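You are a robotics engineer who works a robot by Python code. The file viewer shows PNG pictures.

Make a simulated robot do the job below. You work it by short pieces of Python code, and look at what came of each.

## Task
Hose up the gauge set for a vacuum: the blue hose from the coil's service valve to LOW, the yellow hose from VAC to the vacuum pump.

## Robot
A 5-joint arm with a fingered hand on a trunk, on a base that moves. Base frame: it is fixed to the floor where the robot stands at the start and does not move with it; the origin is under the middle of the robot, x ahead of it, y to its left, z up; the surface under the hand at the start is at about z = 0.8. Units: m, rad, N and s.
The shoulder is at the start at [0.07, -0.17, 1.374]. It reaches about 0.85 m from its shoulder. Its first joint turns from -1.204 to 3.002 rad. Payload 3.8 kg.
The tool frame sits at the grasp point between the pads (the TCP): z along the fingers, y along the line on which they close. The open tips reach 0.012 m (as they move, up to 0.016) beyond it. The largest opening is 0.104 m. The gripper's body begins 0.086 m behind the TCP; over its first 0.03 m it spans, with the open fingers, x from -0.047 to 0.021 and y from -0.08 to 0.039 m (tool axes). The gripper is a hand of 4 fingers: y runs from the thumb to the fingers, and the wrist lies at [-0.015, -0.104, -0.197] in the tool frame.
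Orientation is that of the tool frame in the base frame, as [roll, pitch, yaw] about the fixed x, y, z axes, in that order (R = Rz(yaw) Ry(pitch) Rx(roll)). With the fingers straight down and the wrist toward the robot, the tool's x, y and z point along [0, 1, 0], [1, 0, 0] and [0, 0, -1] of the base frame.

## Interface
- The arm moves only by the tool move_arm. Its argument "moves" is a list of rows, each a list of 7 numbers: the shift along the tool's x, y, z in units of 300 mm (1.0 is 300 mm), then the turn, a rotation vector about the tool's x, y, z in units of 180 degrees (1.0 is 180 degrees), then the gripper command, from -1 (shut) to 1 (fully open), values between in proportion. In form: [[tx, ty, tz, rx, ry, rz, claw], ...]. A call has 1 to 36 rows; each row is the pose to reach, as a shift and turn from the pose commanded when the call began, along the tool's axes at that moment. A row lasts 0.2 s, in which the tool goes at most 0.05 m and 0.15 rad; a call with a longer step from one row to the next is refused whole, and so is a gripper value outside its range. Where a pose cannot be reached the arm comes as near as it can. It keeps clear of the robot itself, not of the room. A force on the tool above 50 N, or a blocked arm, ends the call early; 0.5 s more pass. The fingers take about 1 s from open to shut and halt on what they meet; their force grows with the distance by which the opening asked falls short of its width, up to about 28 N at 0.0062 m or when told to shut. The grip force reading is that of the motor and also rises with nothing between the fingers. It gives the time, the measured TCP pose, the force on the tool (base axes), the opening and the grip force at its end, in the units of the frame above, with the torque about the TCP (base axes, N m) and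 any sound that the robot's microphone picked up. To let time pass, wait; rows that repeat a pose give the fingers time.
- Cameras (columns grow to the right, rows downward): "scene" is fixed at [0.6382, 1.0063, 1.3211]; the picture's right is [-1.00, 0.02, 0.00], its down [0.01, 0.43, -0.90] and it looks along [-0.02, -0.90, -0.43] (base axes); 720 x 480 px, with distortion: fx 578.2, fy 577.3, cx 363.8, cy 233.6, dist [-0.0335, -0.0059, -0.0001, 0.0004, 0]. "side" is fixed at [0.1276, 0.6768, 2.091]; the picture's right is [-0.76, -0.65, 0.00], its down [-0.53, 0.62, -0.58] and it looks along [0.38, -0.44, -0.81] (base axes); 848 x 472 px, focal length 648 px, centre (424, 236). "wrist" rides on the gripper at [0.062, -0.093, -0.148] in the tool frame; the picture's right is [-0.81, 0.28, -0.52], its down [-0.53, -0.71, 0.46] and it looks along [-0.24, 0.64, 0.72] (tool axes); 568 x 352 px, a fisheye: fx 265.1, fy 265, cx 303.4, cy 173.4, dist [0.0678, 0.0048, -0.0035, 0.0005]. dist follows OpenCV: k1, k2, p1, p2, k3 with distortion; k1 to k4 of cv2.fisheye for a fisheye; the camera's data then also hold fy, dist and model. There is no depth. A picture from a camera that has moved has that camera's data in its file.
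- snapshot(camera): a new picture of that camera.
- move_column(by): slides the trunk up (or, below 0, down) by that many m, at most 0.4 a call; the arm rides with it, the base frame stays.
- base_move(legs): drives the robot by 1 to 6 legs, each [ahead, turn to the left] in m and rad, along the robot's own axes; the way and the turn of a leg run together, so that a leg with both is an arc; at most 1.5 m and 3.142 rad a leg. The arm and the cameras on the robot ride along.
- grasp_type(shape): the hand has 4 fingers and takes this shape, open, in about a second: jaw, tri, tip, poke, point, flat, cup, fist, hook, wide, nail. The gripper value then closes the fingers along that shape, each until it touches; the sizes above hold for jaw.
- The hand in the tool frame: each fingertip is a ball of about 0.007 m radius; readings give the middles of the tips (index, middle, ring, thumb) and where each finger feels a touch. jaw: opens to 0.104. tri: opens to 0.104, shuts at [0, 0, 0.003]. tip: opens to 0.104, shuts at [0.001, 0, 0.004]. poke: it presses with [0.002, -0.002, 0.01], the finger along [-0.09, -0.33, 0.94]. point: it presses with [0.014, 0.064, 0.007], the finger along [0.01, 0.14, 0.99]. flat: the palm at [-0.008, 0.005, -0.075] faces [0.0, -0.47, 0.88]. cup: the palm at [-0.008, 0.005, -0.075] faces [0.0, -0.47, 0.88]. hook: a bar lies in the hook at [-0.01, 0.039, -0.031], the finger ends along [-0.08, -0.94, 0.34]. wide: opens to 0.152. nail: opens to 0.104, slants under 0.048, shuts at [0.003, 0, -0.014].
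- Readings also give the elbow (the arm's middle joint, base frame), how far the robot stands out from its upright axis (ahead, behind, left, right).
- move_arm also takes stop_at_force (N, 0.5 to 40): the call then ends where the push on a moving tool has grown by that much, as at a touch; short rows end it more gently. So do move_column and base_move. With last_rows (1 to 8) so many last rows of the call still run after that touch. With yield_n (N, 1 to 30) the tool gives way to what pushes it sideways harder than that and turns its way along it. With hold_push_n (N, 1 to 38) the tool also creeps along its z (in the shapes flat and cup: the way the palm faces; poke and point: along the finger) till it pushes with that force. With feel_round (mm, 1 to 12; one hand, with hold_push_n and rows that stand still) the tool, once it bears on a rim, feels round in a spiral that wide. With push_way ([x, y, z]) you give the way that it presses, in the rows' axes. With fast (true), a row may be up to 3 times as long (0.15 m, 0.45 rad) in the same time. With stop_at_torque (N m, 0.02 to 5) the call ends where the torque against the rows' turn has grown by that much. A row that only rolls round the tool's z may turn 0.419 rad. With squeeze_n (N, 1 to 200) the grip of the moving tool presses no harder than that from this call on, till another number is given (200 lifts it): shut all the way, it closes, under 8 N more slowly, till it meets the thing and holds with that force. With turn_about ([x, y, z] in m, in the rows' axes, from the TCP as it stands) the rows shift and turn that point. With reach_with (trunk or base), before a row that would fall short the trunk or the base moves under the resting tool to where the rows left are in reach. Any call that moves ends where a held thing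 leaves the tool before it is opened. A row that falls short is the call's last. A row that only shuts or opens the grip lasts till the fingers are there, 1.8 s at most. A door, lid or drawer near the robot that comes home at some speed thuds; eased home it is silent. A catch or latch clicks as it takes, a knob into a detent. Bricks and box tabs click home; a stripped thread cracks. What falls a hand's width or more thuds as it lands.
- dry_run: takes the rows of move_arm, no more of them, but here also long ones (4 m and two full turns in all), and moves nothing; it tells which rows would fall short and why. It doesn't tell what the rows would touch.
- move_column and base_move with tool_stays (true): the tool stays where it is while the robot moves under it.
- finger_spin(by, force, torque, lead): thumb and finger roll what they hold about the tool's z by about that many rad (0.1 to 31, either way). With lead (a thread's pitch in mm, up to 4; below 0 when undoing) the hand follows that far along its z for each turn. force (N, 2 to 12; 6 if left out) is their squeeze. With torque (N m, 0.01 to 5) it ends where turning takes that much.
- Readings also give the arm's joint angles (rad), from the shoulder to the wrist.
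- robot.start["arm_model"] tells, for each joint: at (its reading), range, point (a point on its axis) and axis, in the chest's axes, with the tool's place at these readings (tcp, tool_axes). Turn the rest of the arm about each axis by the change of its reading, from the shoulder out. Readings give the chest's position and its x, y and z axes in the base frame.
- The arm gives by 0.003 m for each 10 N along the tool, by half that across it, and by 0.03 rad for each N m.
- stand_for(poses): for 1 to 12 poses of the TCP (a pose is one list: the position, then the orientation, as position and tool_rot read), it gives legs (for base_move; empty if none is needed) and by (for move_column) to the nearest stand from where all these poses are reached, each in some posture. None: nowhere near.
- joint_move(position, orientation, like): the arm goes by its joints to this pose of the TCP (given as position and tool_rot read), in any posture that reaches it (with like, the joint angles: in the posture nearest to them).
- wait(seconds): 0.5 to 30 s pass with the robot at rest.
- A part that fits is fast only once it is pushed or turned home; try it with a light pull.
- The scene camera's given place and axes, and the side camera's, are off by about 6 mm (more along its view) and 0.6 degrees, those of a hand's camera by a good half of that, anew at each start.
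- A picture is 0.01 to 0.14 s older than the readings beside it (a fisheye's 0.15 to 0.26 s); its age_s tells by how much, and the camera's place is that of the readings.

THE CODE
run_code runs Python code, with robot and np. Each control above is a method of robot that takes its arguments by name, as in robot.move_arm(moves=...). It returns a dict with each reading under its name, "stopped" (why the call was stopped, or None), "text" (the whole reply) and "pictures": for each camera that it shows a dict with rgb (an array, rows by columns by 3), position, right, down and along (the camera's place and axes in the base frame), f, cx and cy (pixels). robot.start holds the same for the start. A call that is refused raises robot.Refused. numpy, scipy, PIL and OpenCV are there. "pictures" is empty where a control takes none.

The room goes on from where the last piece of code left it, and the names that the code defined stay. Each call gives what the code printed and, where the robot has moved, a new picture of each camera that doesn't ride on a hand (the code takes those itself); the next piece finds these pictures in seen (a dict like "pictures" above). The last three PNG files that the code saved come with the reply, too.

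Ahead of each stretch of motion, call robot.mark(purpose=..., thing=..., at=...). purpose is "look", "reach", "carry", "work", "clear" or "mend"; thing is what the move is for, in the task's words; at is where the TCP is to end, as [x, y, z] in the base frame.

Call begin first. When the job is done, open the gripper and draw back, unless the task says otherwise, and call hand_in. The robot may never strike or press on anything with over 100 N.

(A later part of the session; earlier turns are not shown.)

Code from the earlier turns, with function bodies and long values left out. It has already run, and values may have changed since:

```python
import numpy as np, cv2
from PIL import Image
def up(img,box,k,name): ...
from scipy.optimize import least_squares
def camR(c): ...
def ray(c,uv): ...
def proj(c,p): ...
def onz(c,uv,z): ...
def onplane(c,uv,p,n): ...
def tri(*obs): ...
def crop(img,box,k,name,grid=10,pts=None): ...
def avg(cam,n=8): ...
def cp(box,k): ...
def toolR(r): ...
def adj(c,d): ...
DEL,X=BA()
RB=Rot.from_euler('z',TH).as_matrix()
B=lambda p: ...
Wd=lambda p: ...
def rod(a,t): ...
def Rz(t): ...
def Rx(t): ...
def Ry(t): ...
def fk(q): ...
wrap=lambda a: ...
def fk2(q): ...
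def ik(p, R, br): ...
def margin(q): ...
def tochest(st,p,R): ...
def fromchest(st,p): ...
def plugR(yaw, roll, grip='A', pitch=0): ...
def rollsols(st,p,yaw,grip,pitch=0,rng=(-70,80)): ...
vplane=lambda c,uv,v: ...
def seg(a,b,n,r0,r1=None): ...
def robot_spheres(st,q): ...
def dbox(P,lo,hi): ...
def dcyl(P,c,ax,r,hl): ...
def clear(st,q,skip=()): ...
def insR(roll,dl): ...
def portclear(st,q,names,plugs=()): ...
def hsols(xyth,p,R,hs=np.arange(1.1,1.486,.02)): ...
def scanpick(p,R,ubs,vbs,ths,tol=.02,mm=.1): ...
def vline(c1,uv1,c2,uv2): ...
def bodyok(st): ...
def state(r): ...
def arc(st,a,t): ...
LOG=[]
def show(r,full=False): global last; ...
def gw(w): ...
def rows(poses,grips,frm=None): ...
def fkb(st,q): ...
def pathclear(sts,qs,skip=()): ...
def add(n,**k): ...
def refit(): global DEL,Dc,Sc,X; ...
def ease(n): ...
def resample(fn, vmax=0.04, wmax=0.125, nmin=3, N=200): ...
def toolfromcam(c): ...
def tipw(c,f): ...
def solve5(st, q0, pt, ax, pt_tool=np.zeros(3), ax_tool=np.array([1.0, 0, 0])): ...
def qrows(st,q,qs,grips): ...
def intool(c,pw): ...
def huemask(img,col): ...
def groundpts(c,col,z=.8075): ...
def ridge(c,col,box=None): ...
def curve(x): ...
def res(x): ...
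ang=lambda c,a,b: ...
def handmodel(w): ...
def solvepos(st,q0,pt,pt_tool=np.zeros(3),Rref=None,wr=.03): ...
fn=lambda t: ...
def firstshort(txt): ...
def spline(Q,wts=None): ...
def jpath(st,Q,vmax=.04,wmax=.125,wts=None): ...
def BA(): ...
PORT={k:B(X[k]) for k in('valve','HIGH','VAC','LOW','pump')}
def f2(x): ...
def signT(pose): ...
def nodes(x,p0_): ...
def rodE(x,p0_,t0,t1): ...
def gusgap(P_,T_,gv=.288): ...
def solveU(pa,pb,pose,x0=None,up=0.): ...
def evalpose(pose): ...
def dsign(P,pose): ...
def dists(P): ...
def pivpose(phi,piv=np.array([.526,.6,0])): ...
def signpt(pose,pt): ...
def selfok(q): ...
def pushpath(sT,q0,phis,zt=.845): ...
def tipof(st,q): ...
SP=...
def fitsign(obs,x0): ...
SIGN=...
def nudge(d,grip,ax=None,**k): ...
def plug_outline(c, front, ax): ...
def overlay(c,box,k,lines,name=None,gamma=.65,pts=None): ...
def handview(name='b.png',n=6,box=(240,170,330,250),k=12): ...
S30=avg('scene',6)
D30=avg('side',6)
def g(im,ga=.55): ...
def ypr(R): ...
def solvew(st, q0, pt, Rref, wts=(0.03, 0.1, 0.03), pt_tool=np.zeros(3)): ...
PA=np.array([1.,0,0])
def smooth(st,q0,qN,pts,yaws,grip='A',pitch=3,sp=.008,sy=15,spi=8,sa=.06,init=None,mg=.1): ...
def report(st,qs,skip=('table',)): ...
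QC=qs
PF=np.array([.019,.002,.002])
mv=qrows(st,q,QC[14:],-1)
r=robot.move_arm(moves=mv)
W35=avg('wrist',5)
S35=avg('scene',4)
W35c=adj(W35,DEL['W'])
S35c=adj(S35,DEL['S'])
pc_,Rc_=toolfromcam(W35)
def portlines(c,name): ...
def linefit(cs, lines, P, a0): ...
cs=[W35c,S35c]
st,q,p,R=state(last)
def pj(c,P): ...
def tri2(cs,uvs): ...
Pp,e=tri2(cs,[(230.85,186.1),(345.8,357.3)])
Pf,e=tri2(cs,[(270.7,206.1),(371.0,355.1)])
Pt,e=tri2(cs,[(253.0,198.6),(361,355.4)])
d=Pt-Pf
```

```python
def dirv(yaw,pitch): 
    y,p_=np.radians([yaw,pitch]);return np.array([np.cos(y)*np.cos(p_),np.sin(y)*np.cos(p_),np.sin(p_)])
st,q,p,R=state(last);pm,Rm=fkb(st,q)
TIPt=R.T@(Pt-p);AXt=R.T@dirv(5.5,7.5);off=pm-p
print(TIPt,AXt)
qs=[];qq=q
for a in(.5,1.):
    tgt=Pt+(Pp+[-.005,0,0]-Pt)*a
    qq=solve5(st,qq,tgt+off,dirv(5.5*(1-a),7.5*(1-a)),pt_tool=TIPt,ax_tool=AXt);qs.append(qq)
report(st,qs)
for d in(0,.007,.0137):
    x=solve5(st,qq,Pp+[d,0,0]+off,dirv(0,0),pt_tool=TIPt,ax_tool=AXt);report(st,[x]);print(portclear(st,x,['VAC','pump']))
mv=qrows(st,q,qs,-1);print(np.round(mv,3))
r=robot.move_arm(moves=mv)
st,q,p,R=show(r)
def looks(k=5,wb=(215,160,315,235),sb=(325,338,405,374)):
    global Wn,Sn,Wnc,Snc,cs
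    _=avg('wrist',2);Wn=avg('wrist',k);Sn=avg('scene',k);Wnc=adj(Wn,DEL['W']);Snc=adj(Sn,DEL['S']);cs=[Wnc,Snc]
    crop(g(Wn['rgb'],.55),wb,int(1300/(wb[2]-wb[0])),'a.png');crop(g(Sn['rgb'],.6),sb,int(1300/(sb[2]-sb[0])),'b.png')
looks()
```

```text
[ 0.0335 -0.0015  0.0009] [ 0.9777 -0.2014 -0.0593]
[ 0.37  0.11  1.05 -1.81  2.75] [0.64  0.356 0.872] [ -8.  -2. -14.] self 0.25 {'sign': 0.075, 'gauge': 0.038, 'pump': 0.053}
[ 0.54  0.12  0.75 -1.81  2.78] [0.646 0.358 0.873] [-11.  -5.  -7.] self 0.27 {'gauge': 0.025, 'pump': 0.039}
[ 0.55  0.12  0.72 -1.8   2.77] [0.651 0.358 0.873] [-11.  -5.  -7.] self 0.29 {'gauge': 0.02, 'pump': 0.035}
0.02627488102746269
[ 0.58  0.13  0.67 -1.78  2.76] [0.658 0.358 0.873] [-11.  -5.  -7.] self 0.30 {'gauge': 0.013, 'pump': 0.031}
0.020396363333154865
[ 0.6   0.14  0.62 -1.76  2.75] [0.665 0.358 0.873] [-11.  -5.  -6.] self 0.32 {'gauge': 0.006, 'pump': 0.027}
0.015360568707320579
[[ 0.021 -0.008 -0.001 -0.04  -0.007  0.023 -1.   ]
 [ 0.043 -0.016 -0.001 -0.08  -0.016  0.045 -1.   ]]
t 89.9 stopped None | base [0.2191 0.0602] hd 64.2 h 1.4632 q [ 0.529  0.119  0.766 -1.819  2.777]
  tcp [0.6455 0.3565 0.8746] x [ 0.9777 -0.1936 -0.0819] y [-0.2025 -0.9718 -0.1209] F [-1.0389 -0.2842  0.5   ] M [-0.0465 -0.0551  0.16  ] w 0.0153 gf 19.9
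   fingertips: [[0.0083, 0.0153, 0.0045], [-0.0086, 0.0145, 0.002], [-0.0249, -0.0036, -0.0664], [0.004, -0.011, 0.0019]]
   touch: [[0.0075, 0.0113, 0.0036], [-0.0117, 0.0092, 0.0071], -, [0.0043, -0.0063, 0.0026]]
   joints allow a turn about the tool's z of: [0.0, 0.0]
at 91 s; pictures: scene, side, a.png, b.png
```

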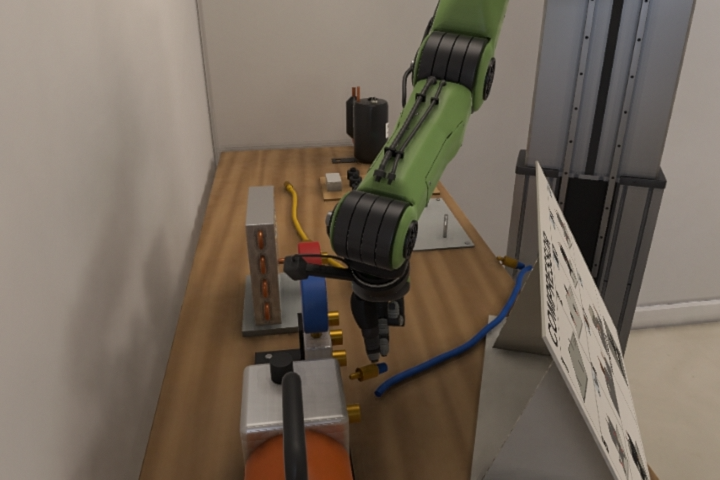

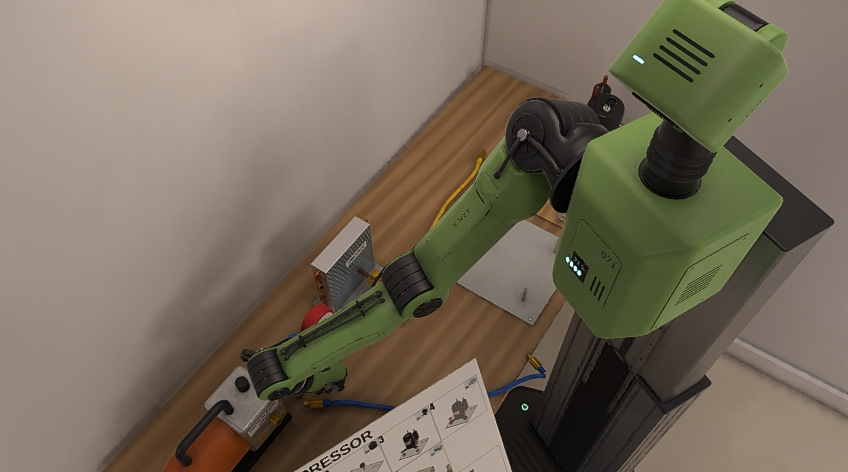

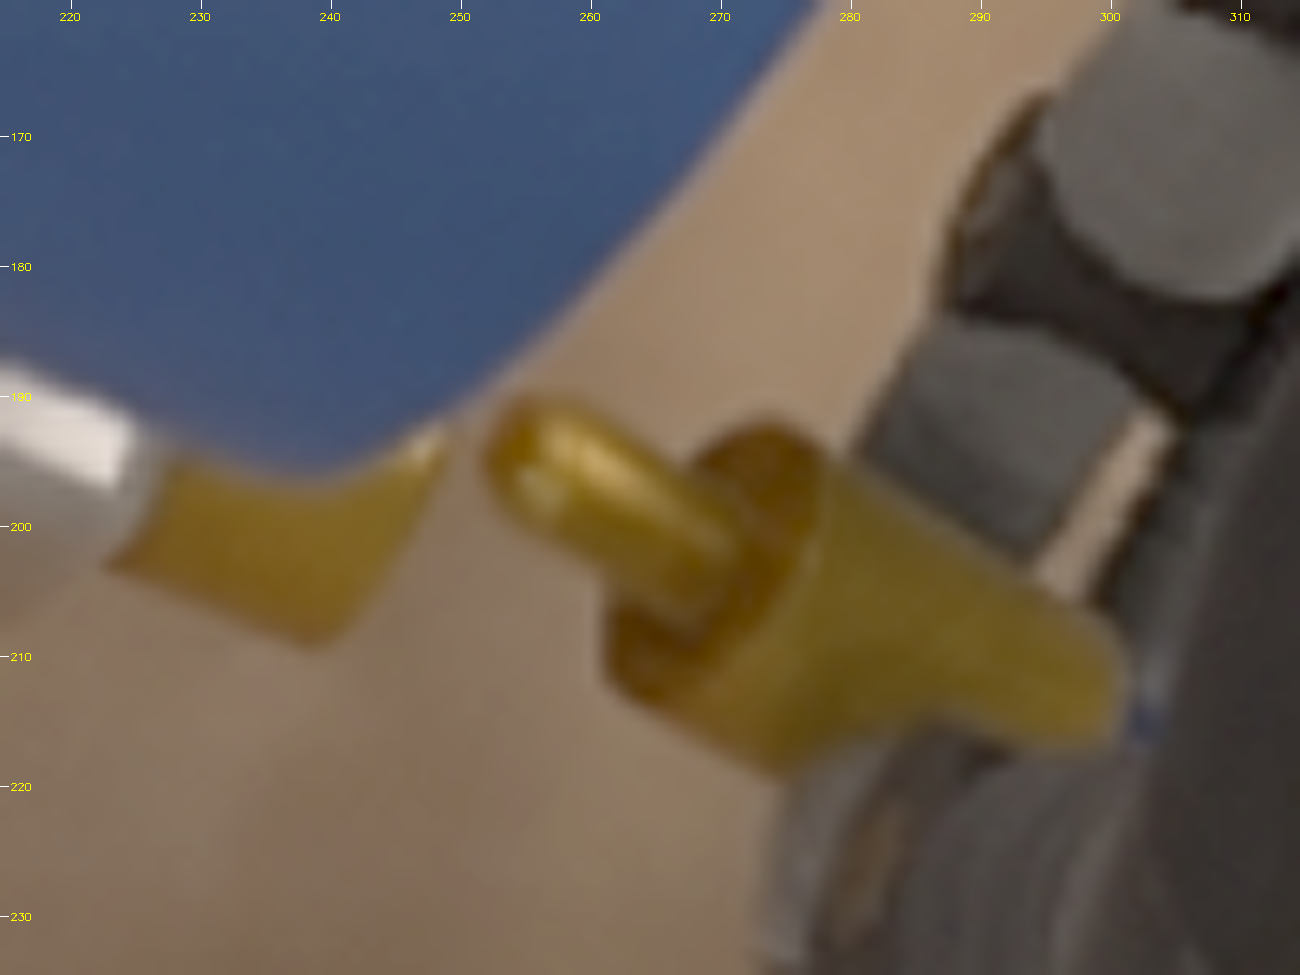

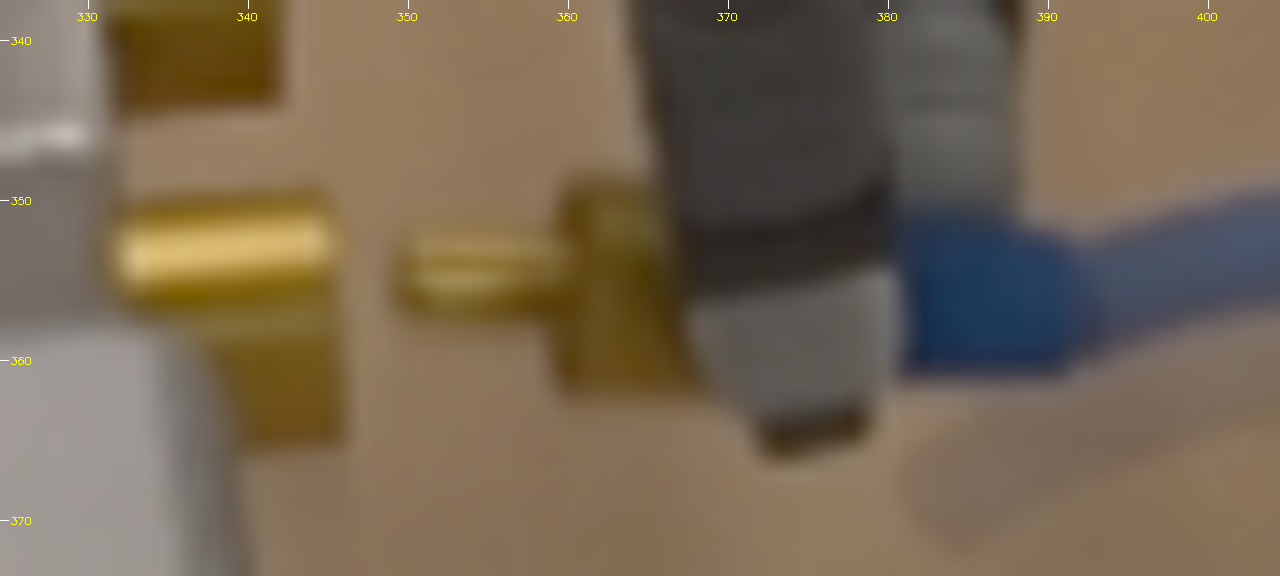

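```python
S36=avg('scene',6);D36=avg('side',6);_=avg('wrist',2);W36=avg('wrist',6)
Image.fromarray(cv2.resize(S36['rgb'],None,fx=2,fy=2,interpolation=cv2.INTER_CUBIC)).save('a.png')
Image.fromarray(cv2.resize(D36['rgb'],None,fx=2,fy=2,interpolation=cv2.INTER_CUBIC)).save('b.png')
Image.fromarray(cv2.resize(W36['rgb'],None,fx=3,fy=3,interpolation=cv2.INTER_CUBIC)).save('c.png')
```

```text
at 97 s; pictures: a.png, b.png, c.png
```

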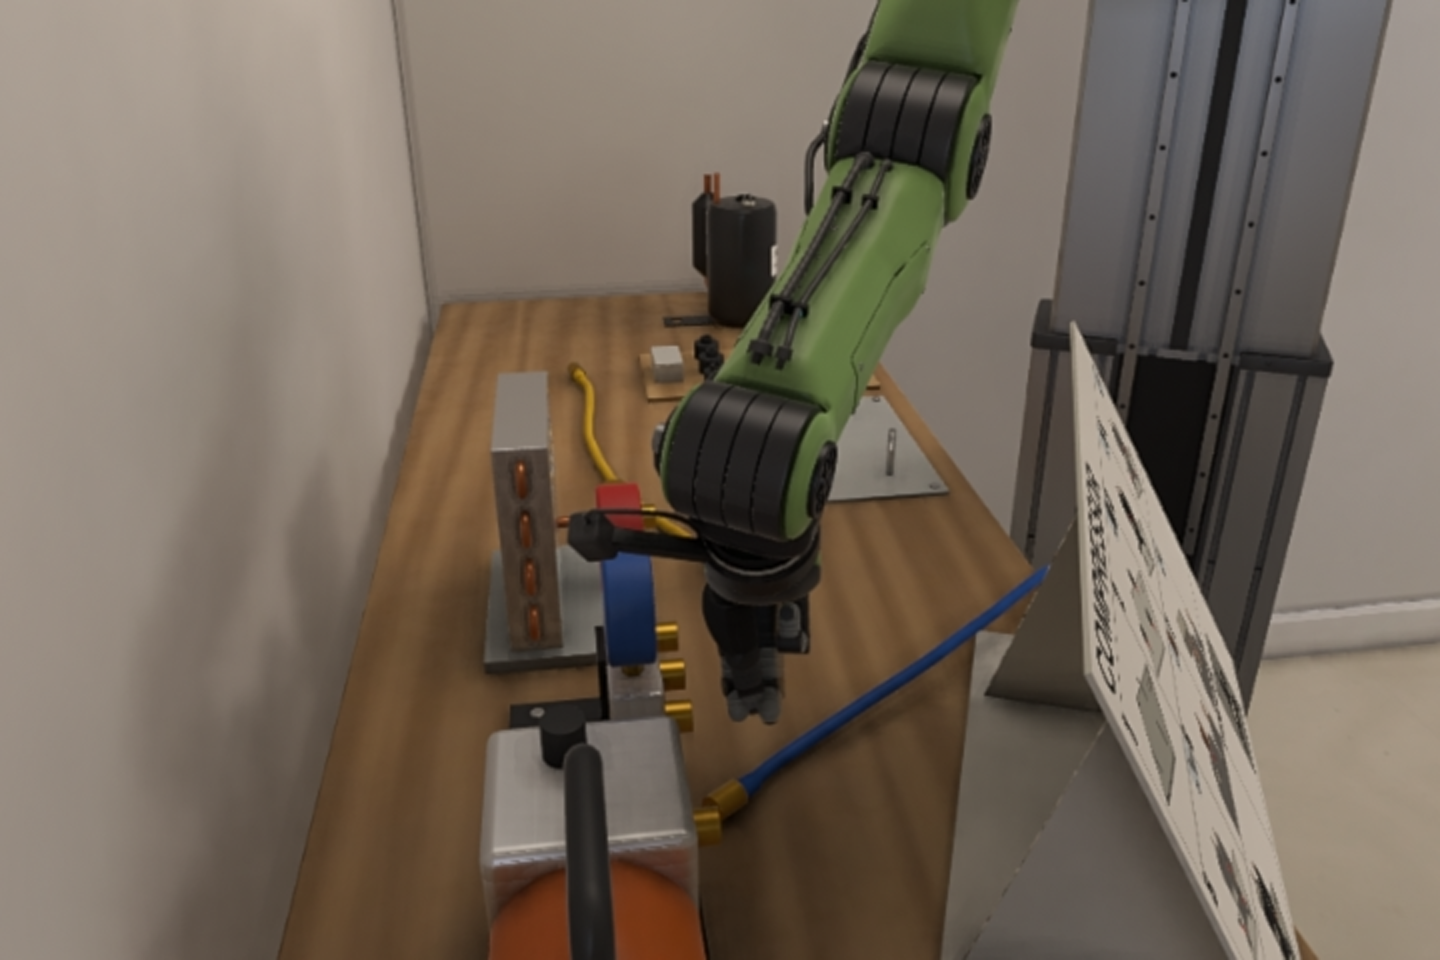

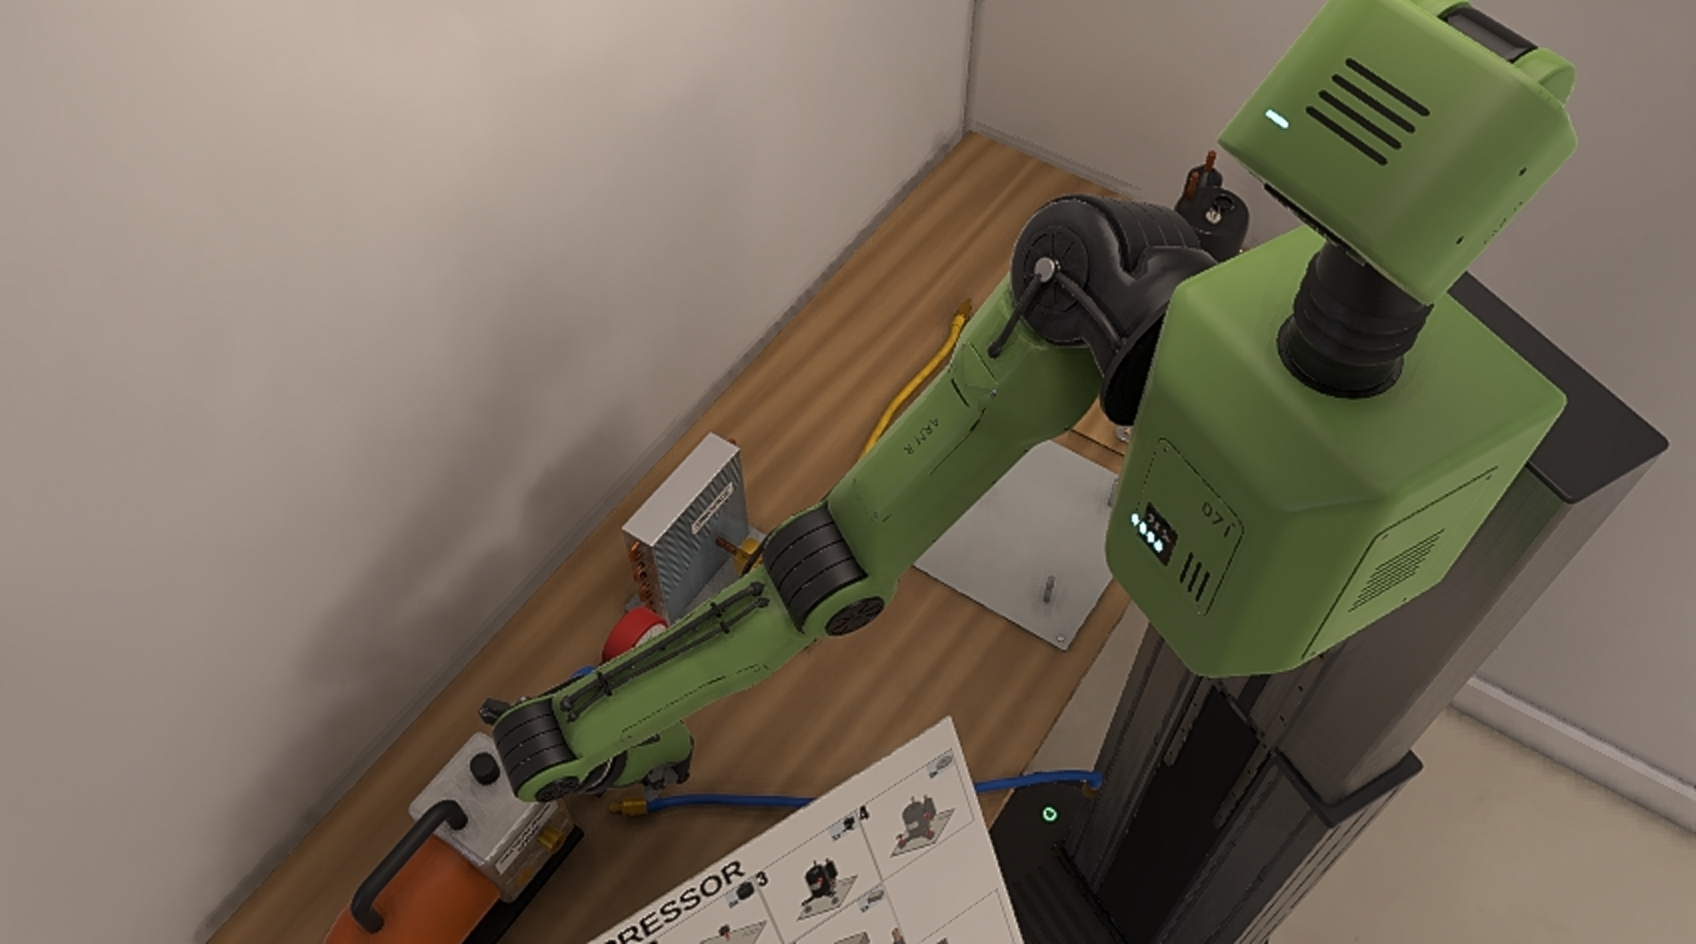

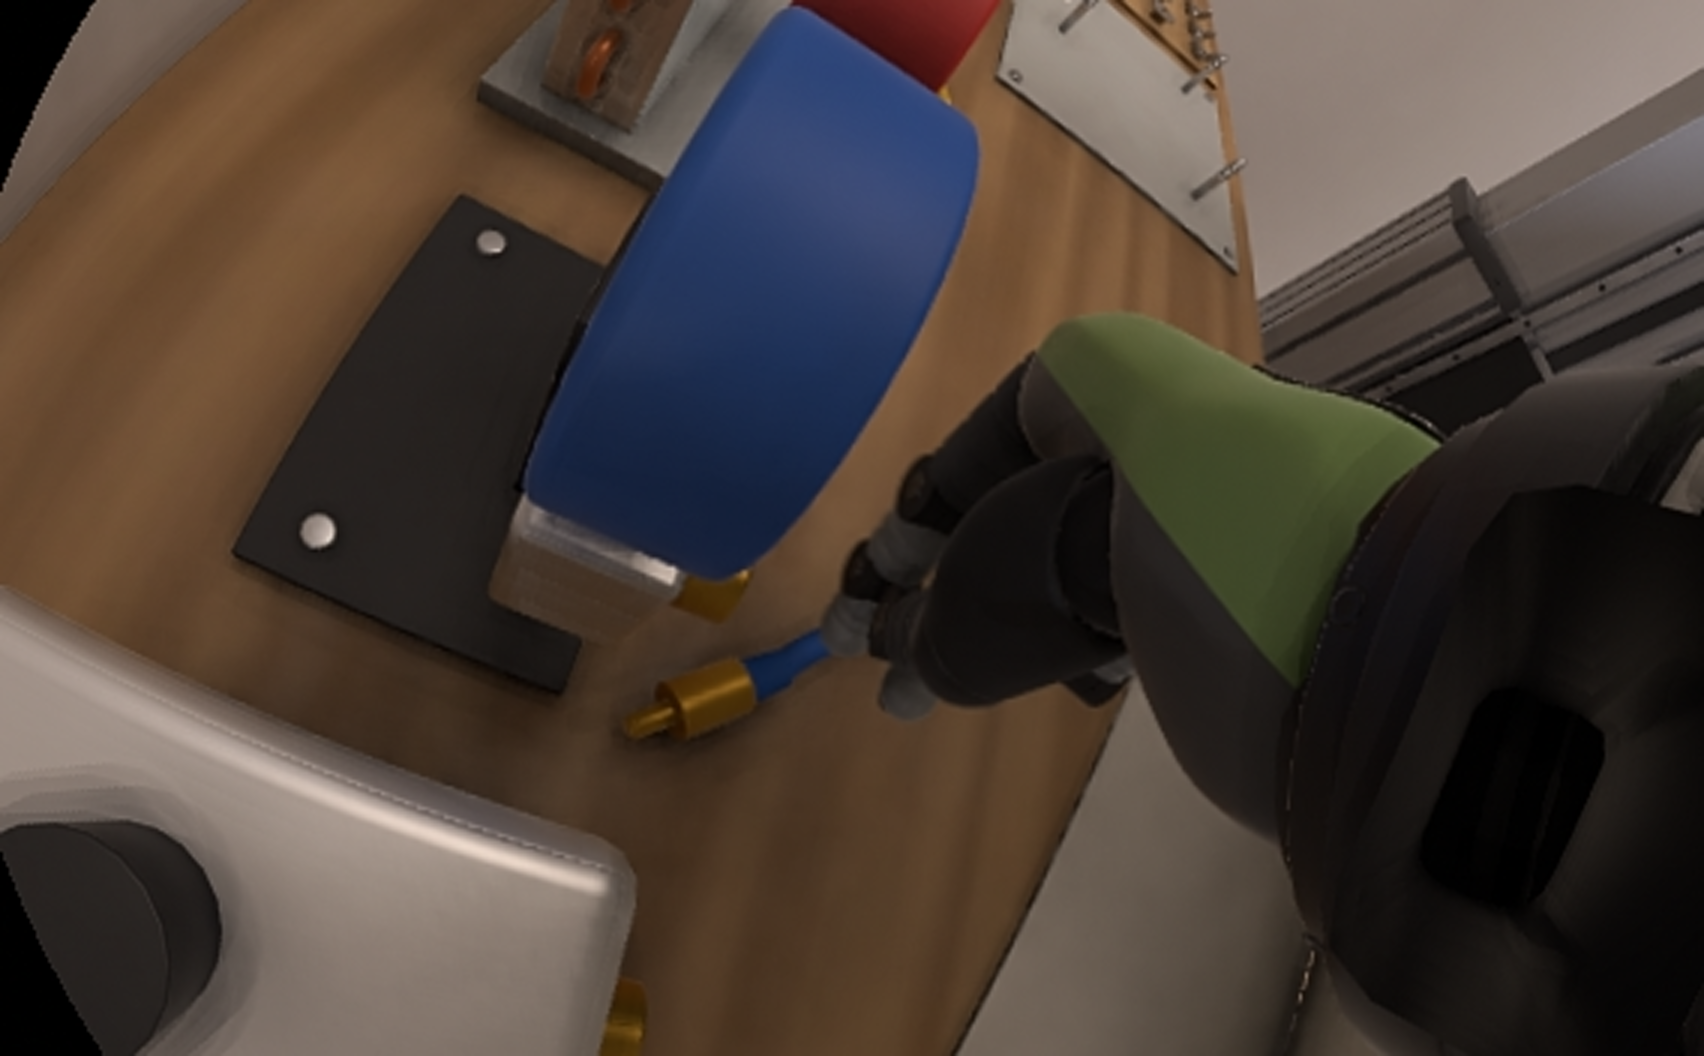

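```python
print([list(r['pictures'].keys()) for r in LOG[-5:]])
D37=avg('side',10);S37=avg('scene',6)
print(robot.snapshot(camera='side')['text'][-200:])
o1=crop(g(D37['rgb'],.5),(480,355,580,425),9,None);o2=crop(g(D36['rgb'],.5),(480,355,580,425),9,None)
Image.fromarray(np.hstack([o2,o1])).save('a.png')
crop(g(S35['rgb'],.7),(380,225,540,375),7,'b.png')
```

```text
[[], [], [], [], []]
taken
at 98 s; pictures: a.png, b.png
```

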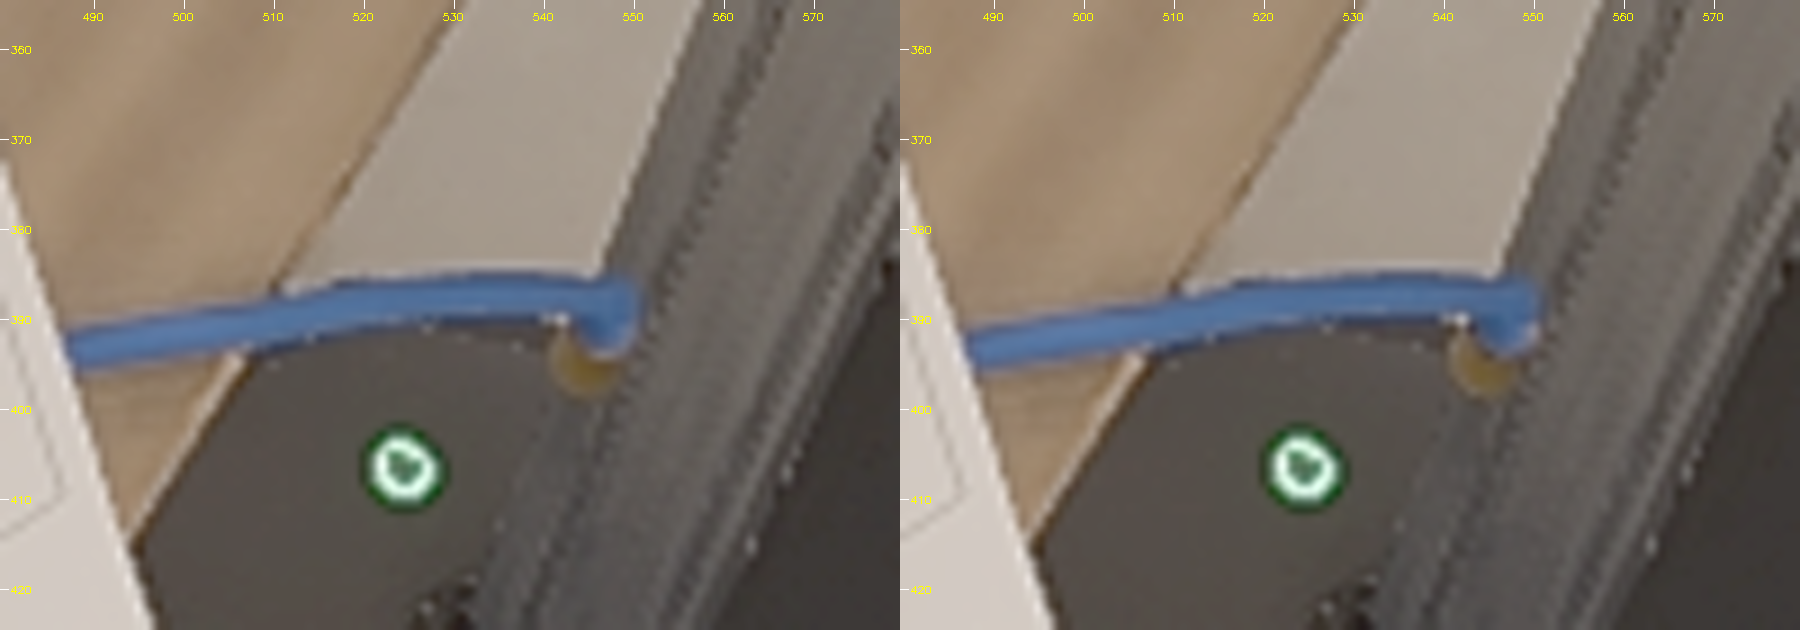

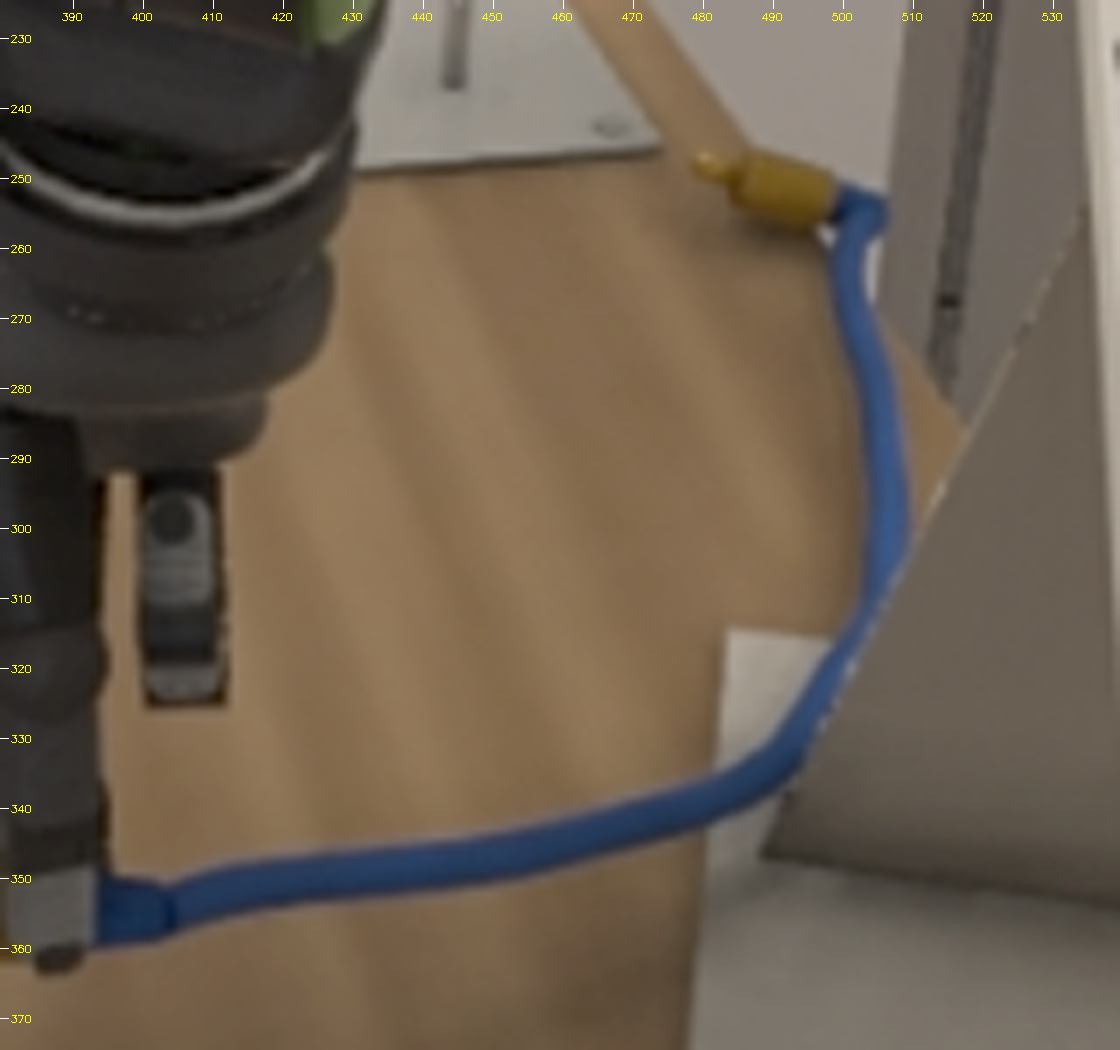

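```python
print(SP,SIGN)
S37c=adj(S37,DEL['S']);D37c=adj(D37,DEL['D']);W36c=adj(W36,DEL['W'])
crop(g(S37['rgb'],.7),(460,140,660,480),4,'a.png',20)
crop(g(D37['rgb'],.7),(280,330,560,472),6,'b.png',20)
```

```text
{'top1': [0.5803, 0.2067, 1.062], 'top2': [np.float64(0.5857304521314991), np.float64(0.624125819722627), np.float64(1.0619999999999998)], 'foot1': [0.612, 0.2887, 0.8038], 'foot2': [0.613, 0.542, 0.8038], 'base1': [0.6214, 0.2058, 0.8038], 'base2': [0.623, 0.6235, 0.8038], 'bot1': [np.float64(0.43007706178513927), np.float64(0.20925023450770275), np.float64(0.8039999999999999)]} (np.float64(-0.09162495997122244), np.float64(0.00580248216893543), np.float64(-0.3592957538769209))
at 98 s; pictures: a.png, b.png
```

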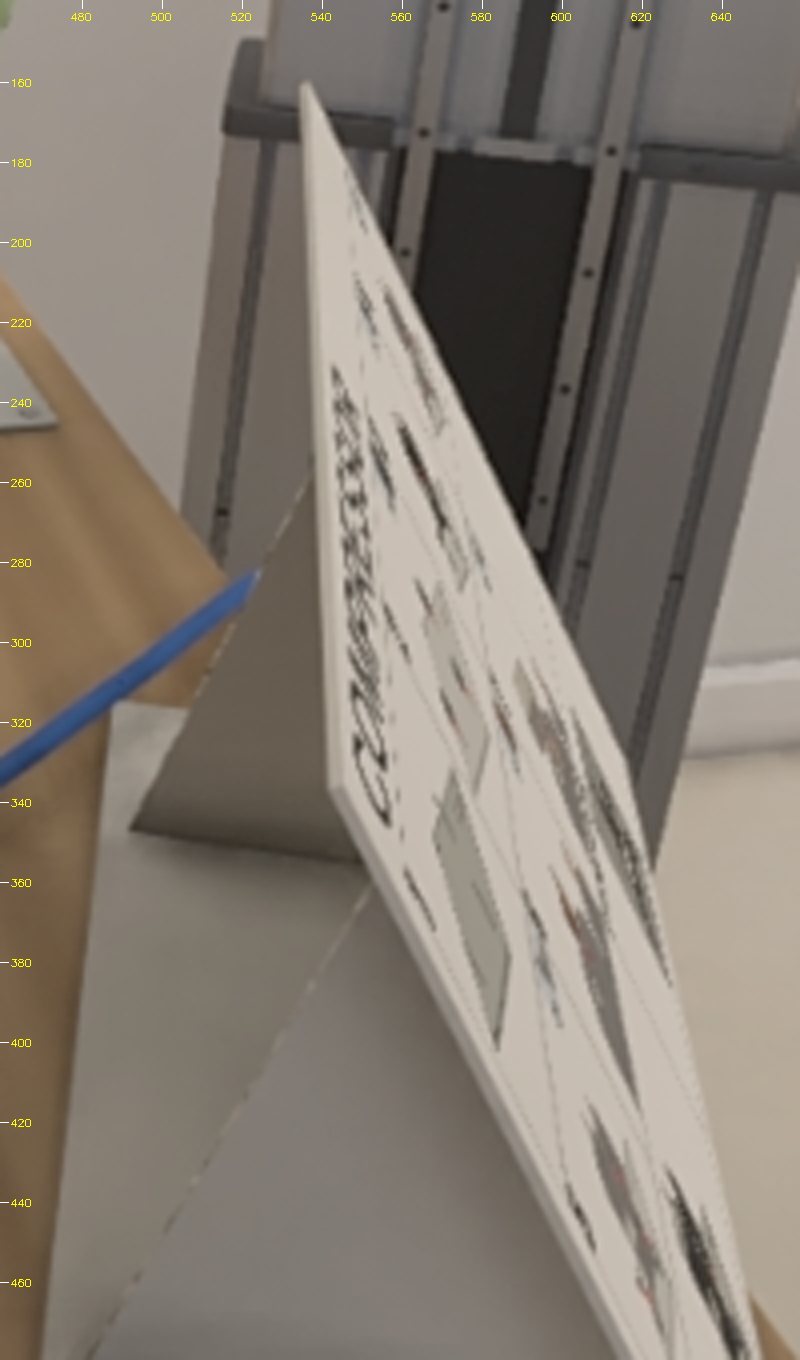

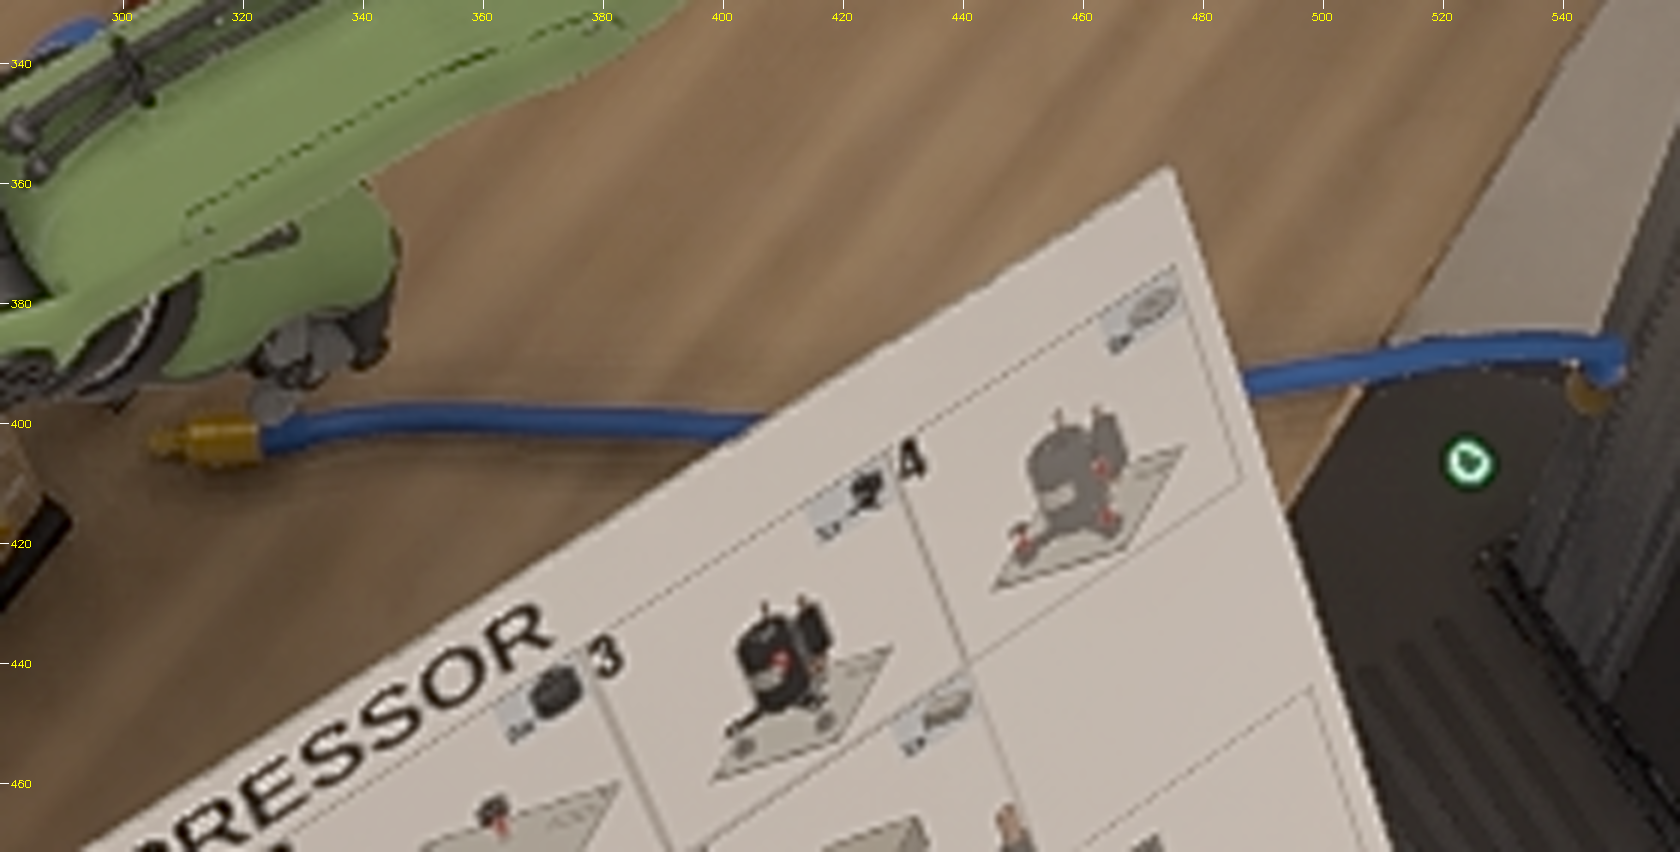

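```python
SIGN=fitsign([('top1',S37c,(536,160)),('top2',S37c,(543,337)),('foot1',S37c,(492,346.5)),('base1',S37c,(487.5,315)),('top1',D37c,(474.5,357))],SIGN)
for n in SP: print(n,signpt(SIGN,SP[n]).round(3))
# hose centre line: scene pixels along the hose, matched to side-camera line by height
Dh=np.array([(331,402),(340,400),(350,399),(370,399.7),(390,400.5),(403,401),(490,393),(508,390.5),(530,387.5),(547,388.5)])
Sh=np.array([(378,388),(390,379.5),(410,366.5),(440,347),(460,333.5),(490,312),(510,297),(522,286)])
vv,uu=np.nonzero(huemask(S37['rgb'],'blue'));m=(uu>372)
Sh=np.array([(x,vv[m][uu[m]==x].mean()) for x in range(376,521,8)])
for uv in Dh:
    best=None
    for z in np.arange(.78,.85,.0005):
        P=B(onz(D37c,uv,z));s=pj(S37c,P)[0];e=abs(np.interp(s[0],Sh[:,0],Sh[:,1])-s[1])
        if best is None or e<best[0]: best=(e,P,s)
    print(uv,best[1].round(4),round(best[0],2),best[2].round(0),'| at .807',B(onz(D37c,uv,.807)).round(3))
for nm,uv in(('tip',(305,403)),('front',(311.5,403)),('rear',(323,403))): print(nm,B(onz(D37c,uv,.811)).round(4))
for nm,uv in(('tip',(208,243)),('front',(223,237)),('rear',(248,228)),('hose',(272,215))): print(nm,B(onz(W36c,uv,.811)).round(4))
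st,q,p,R=state(last)
col=np.array([[-.045,.105,0],[-.045,-.105,0],[-.22,.105,0],[-.22,-.105,0]])@Rz(st[2]).T+[st[0],st[1],0];print(col)
print('sign CoM',signpt(SIGN,[.516,.415,.85]))
```

```text
sign du -0.0951 dv 0.0089 rot -21.9 res [-0.3  0.5  0.   0.   0.  -0.5  0.6 -0.9 -0.7  0.2] centre-line shifts [0.0988, 0.095, 0.0955, 0.0996]
top1 [0.404 0.21  1.062]
top2 [0.564 0.596 1.062]
foot1 [0.464 0.275 0.804]
foot2 [0.559 0.509 0.804]
base1 [0.441 0.194 0.804]
base2 [0.599 0.581 0.804]
bot1 [0.265 0.269 0.804]
[331. 402.] [0.6418 0.3502 0.815 ] 0.04 [380. 387.] | at .807 [0.645 0.348 0.807]
[340. 400.] [0.6309 0.3354 0.81  ] 0.06 [386. 382.] | at .807 [0.632 0.335 0.807]
[350. 399.] [0.6159 0.3216 0.8075] 0.02 [395. 375.] | at .807 [0.616 0.321 0.807]
[370.  399.7] [0.5793 0.3014 0.813 ] 0.06 [419. 360.] | at .807 [0.581 0.3   0.807]
[390.  400.5] [0.542  0.2824 0.8215] 0.01 [442. 344.] | at .807 [0.546 0.278 0.807]
[403. 401.] [0.5188 0.2693 0.824 ] 0.05 [455. 336.] | at .807 [0.523 0.264 0.807]
[490. 393.] [0.3823 0.153  0.8155] 0.04 [515. 291.] | at .807 [0.383 0.15  0.807]
[508.  390.5] [0.3558 0.1224 0.803 ] 0.06 [522. 287.] | at .807 [0.355 0.124 0.807]
[530.  387.5] [0.323 0.081 0.78 ] 2.35 [529. 285.] | at .807 [0.321 0.093 0.807]
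[547.  388.5] [0.292  0.0629 0.78  ] 8.71 [541. 278.] | at .807 [0.29  0.075 0.807]
tip [0.686  0.3806 0.811 ]
front [0.6749 0.3732 0.811 ]
rear [0.6554 0.3601 0.811 ]
tip [0.6865 0.3826 0.811 ]
front [0.6757 0.3734 0.811 ]
rear [0.6562 0.3581 0.811 ]
hose [0.6366 0.338  0.811 ]
[[ 0.105   0.0654  0.    ]
 [ 0.2941 -0.026   0.    ]
 [ 0.0289 -0.0922  0.    ]
 [ 0.2179 -0.1836  0.    ]]
sign CoM [0.4217 0.4276 0.85  ]
at 98 s; pictures: none, as the robot has not moved
```

```python
st,q,p,R=state(last)
def vertsols(xyth,pt,yaws=np.arange(-180,180,5),hs=np.arange(1.12,1.486,.02),tol=.06):
    out=[]
    for y in yaws:
        best=None
        for e,h,br,qq in hsols(xyth,np.array(pt),plugR(np.radians(y),0),hs):
            if e<tol and selfok(qq)>0.02 and (best is None or e<best[0]): best=(e,h,br,qq)
        if best: out.append((y,)+best)
    return out
import time;t0=time.time()
for pt in[(.51,.26,.82),(.55,.2,.813),(.55,.1,.813),(.6,0,.813),(.65,-.14,.813),(.82,-.1,.813)]:
    o=vertsols(st[:3],pt)
    print(pt,[(int(y),round(h,2),br) for y,e,h,br,qq in o])
print(time.time()-t0)
for yaw in(200,210,220,30):
    for h in(1.3,1.38,1.46):
        s=(st[0],st[1],st[2],h)
        for br,r0,qq in rollsols(s,np.array([.51,.262,.826]),np.radians(yaw),'A'):
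            print(yaw,h,br,'roll %.0f'%np.degrees(r0),qq.round(2),'self %.2f'%selfok(qq),pathclear([s],[qq],skip=('table',)))
```

```text
(0.51, 0.26, 0.82) [(-140, np.float64(1.12), 1), (-135, np.float64(1.12), 1), (-130, np.float64(1.12), 1), (-125, np.float64(1.12), 1), (-120, np.float64(1.12), 1), (-115, np.float64(1.12), 1), (-110, np.float64(1.12), 1), (150, np.float64(1.24), 0), (155, np.float64(1.48), 0)]
(0.55, 0.2, 0.813) [(-150, np.float64(1.22), 1), (-145, np.float64(1.22), 1), (-140, np.float64(1.22), 1), (-135, np.float64(1.22), 1), (-130, np.float64(1.22), 1), (-125, np.float64(1.22), 1), (-120, np.float64(1.22), 1), (-115, np.float64(1.22), 1), (-95, np.float64(1.2), 1), (-90, np.float64(1.2), 1), (-85, np.float64(1.2), 1), (-20, np.float64(1.44), 0), (-15, np.float64(1.44), 0), (140, np.float64(1.24), 0), (145, np.float64(1.28), 0), (150, np.float64(1.46), 0)]
(0.55, 0.1, 0.813) [(-15, np.float64(1.48), 0), (-10, np.float64(1.46), 0), (-5, np.float64(1.42), 0), (145, np.float64(1.48), 0), (150, np.float64(1.44), 0), (155, np.float64(1.38), 0), (160, np.float64(1.34), 0), (165, np.float64(1.34), 0), (170, np.float64(1.32), 0), (175, np.float64(1.32), 0)]
(0.6, 0, 0.813) [(-180, np.float64(1.38), 0), (5, np.float64(1.48), 0), (10, np.float64(1.46), 0), (15, np.float64(1.42), 0), (20, np.float64(1.38), 0), (25, np.float64(1.36), 0), (30, np.float64(1.32), 0), (35, np.float64(1.3), 0), (40, np.float64(1.28), 0), (45, np.float64(1.26), 0), (50, np.float64(1.26), 0), (145, np.float64(1.48), 0), (150, np.float64(1.48), 0), (155, np.float64(1.44), 0), (160, np.float64(1.42), 0), (165, np.float64(1.4), 0), (170, np.float64(1.4), 0), (175, np.float64(1.38), 0)]
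(0.65, -0.14, 0.813) [(25, np.float64(1.48), 0), (30, np.float64(1.48), 0), (35, np.float64(1.44), 0), (40, np.float64(1.4), 0), (45, np.float64(1.38), 0), (145, np.float64(1.48), 0), (150, np.float64(1.48), 0), (155, np.float64(1.46), 0), (160, np.float64(1.44), 0), (165, np.float64(1.42), 0), (170, np.float64(1.4), 0), (175, np.float64(1.4), 0)]
(0.82, -0.1, 0.813) [(-175, np.float64(1.3), 0), (-165, np.float64(1.28), 0), (50, np.float64(1.48), 0), (55, np.float64(1.48), 0), (60, np.float64(1.48), 0), (65, np.float64(1.48), 0), (70, np.float64(1.46), 0), (75, np.float64(1.42), 0), (80, np.float64(1.4), 0), (85, np.float64(1.44), 0), (90, np.float64(1.48), 0), (95, np.float64(1.48), 0), (100, np.float64(1.48), 0), (105, np.float64(1.48), 0), (110, np.float64(1.48), 0), (115, np.float64(1.46), 0), (120, np.float64(1.44), 0), (125, np.float64(1.44), 0), (130, np.float64(1.42), 0), (135, np.float64(1.4), 0), (140, np.float64(1.4), 0), (145, np.float64(1.38), 0), (150, np.float64(1.38), 0), (155, np.float64(1.36), 0), (165, np.float64(1.34), 0), (175, np.float64(1.32), 0)]
2.7862865924835205
200 1.3 0 roll 35 [-0.09 -0.02  2.08 -1.97 -0.8 ] self 0.12 {'sign': 0.022, 'gus0': 0.025}
200 1.38 0 roll 35 [-0.13 -0.02  1.83 -1.68 -0.8 ] self 0.12 {'sign': 0.019, 'gus0': 0.025}
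200 1.46 0 roll 36 [-0.1  -0.02  1.52 -1.4  -0.8 ] self 0.12 {'sign': 0.011, 'gus0': 0.024}
210 1.3 0 roll 35 [-0.11 -0.04  2.09 -1.97 -0.98] self 0.10 {'sign': 0.019, 'gus0': 0.02}
210 1.38 0 roll 35 [-0.14 -0.03  1.85 -1.68 -0.98] self 0.11 {'sign': 0.016, 'gus0': 0.02}
210 1.46 0 roll 35 [-0.11 -0.03  1.53 -1.4  -0.98] self 0.11 {'sign': 0.007, 'gus0': 0.02}
220 1.3 0 roll 34 [-0.12 -0.05  2.1  -1.97 -1.15] self 0.09 {'sign': 0.016, 'gus0': 0.013}
220 1.38 0 roll 34 [-0.15 -0.04  1.86 -1.68 -1.16] self 0.10 {'sign': 0.013, 'gus0': 0.013}
220 1.46 0 roll 35 [-0.13 -0.04  1.54 -1.4  -1.15] self 0.10 {'sign': 0.005, 'gus0': 0.013}
30 1.38 0 roll 33 [-0.3   0.06  1.98 -1.71  2.18] self 0.16 {'sign': 0.036, 'gus0': 0.035}
30 1.46 0 roll 34 [-0.27  0.05  1.67 -1.43  2.18] self 0.17 {'sign': 0.034, 'gus0': 0.035}
at 98 s; pictures: none, as the robot has not moved
```

```python
D30c=adj(D30,DEL['D']);S30c=adj(S30,DEL['S'])
def planview(c,z=.806,u=(.2,.96),v=(-.55,.65),res=.001,name=None):
    us=np.arange(u[1],u[0],-res);vs=np.arange(v[1],v[0],-res)
    V,U=np.meshgrid(vs,us);P=np.c_[U.ravel(),V.ravel(),np.full(U.size,z)]@RB.T
    uv=np.asarray(proj(c,P)).reshape(*U.shape,2).astype(np.float32)
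    im=cv2.remap(g(c['rgb'],.8),uv[...,0],uv[...,1],cv2.INTER_CUBIC)
    for x in np.arange(np.ceil(u[0]*10)/10,u[1],.1):
        Y=int((u[1]-x)/res);cv2.line(im,(0,Y),(im.shape[1],Y),(255,255,255),1);cv2.putText(im,'%.1f'%x,(2,Y-2),0,.45,(255,255,0),1)
    for x in np.arange(np.ceil(v[0]*10)/10,v[1],.1):
        X=int((v[1]-x)/res);cv2.line(im,(X,0),(X,im.shape[0]),(255,255,255),1);cv2.putText(im,'%.1f'%x,(X+2,12),0,.45,(255,255,0),1)
    if name: Image.fromarray(im).save(name)
    return im
print(np.allclose(Wd(np.array([.5,.2,.8])),RB@np.array([.5,.2,.8])))
planview(D30c,name='a.png');planview(S30c,name='b.png')
for nm,d,s in(('post1 foot',(490,249),(371.5,224.5)),('post1 top',(489.5,236),(371.5,203)),('post2 foot',(524,300),(445,237)),('post2 top',(524.5,288),(445.5,215))):
    print(nm,tri2([D30c,S30c],[d,s]))
print(B(onz(S30c,(426,206),.806)))
```

```text
True
post1 foot (array([ 0.5699, -0.166 ,  0.8028]), array([-0.27, -0.48,  0.41,  0.24]))
post1 top (array([ 0.5725, -0.1623,  0.8547]), array([ 0.28,  0.49, -0.43, -0.25]))
post2 foot (array([ 0.4331, -0.0874,  0.8019]), array([-0.05, -0.11,  0.09,  0.05]))
post2 top (array([ 0.4369, -0.0847,  0.8526]), array([ 0.2 ,  0.43, -0.37, -0.22]))
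[ 0.4353 -0.2391  0.806 ]
at 98 s; pictures: a.png, b.png
```

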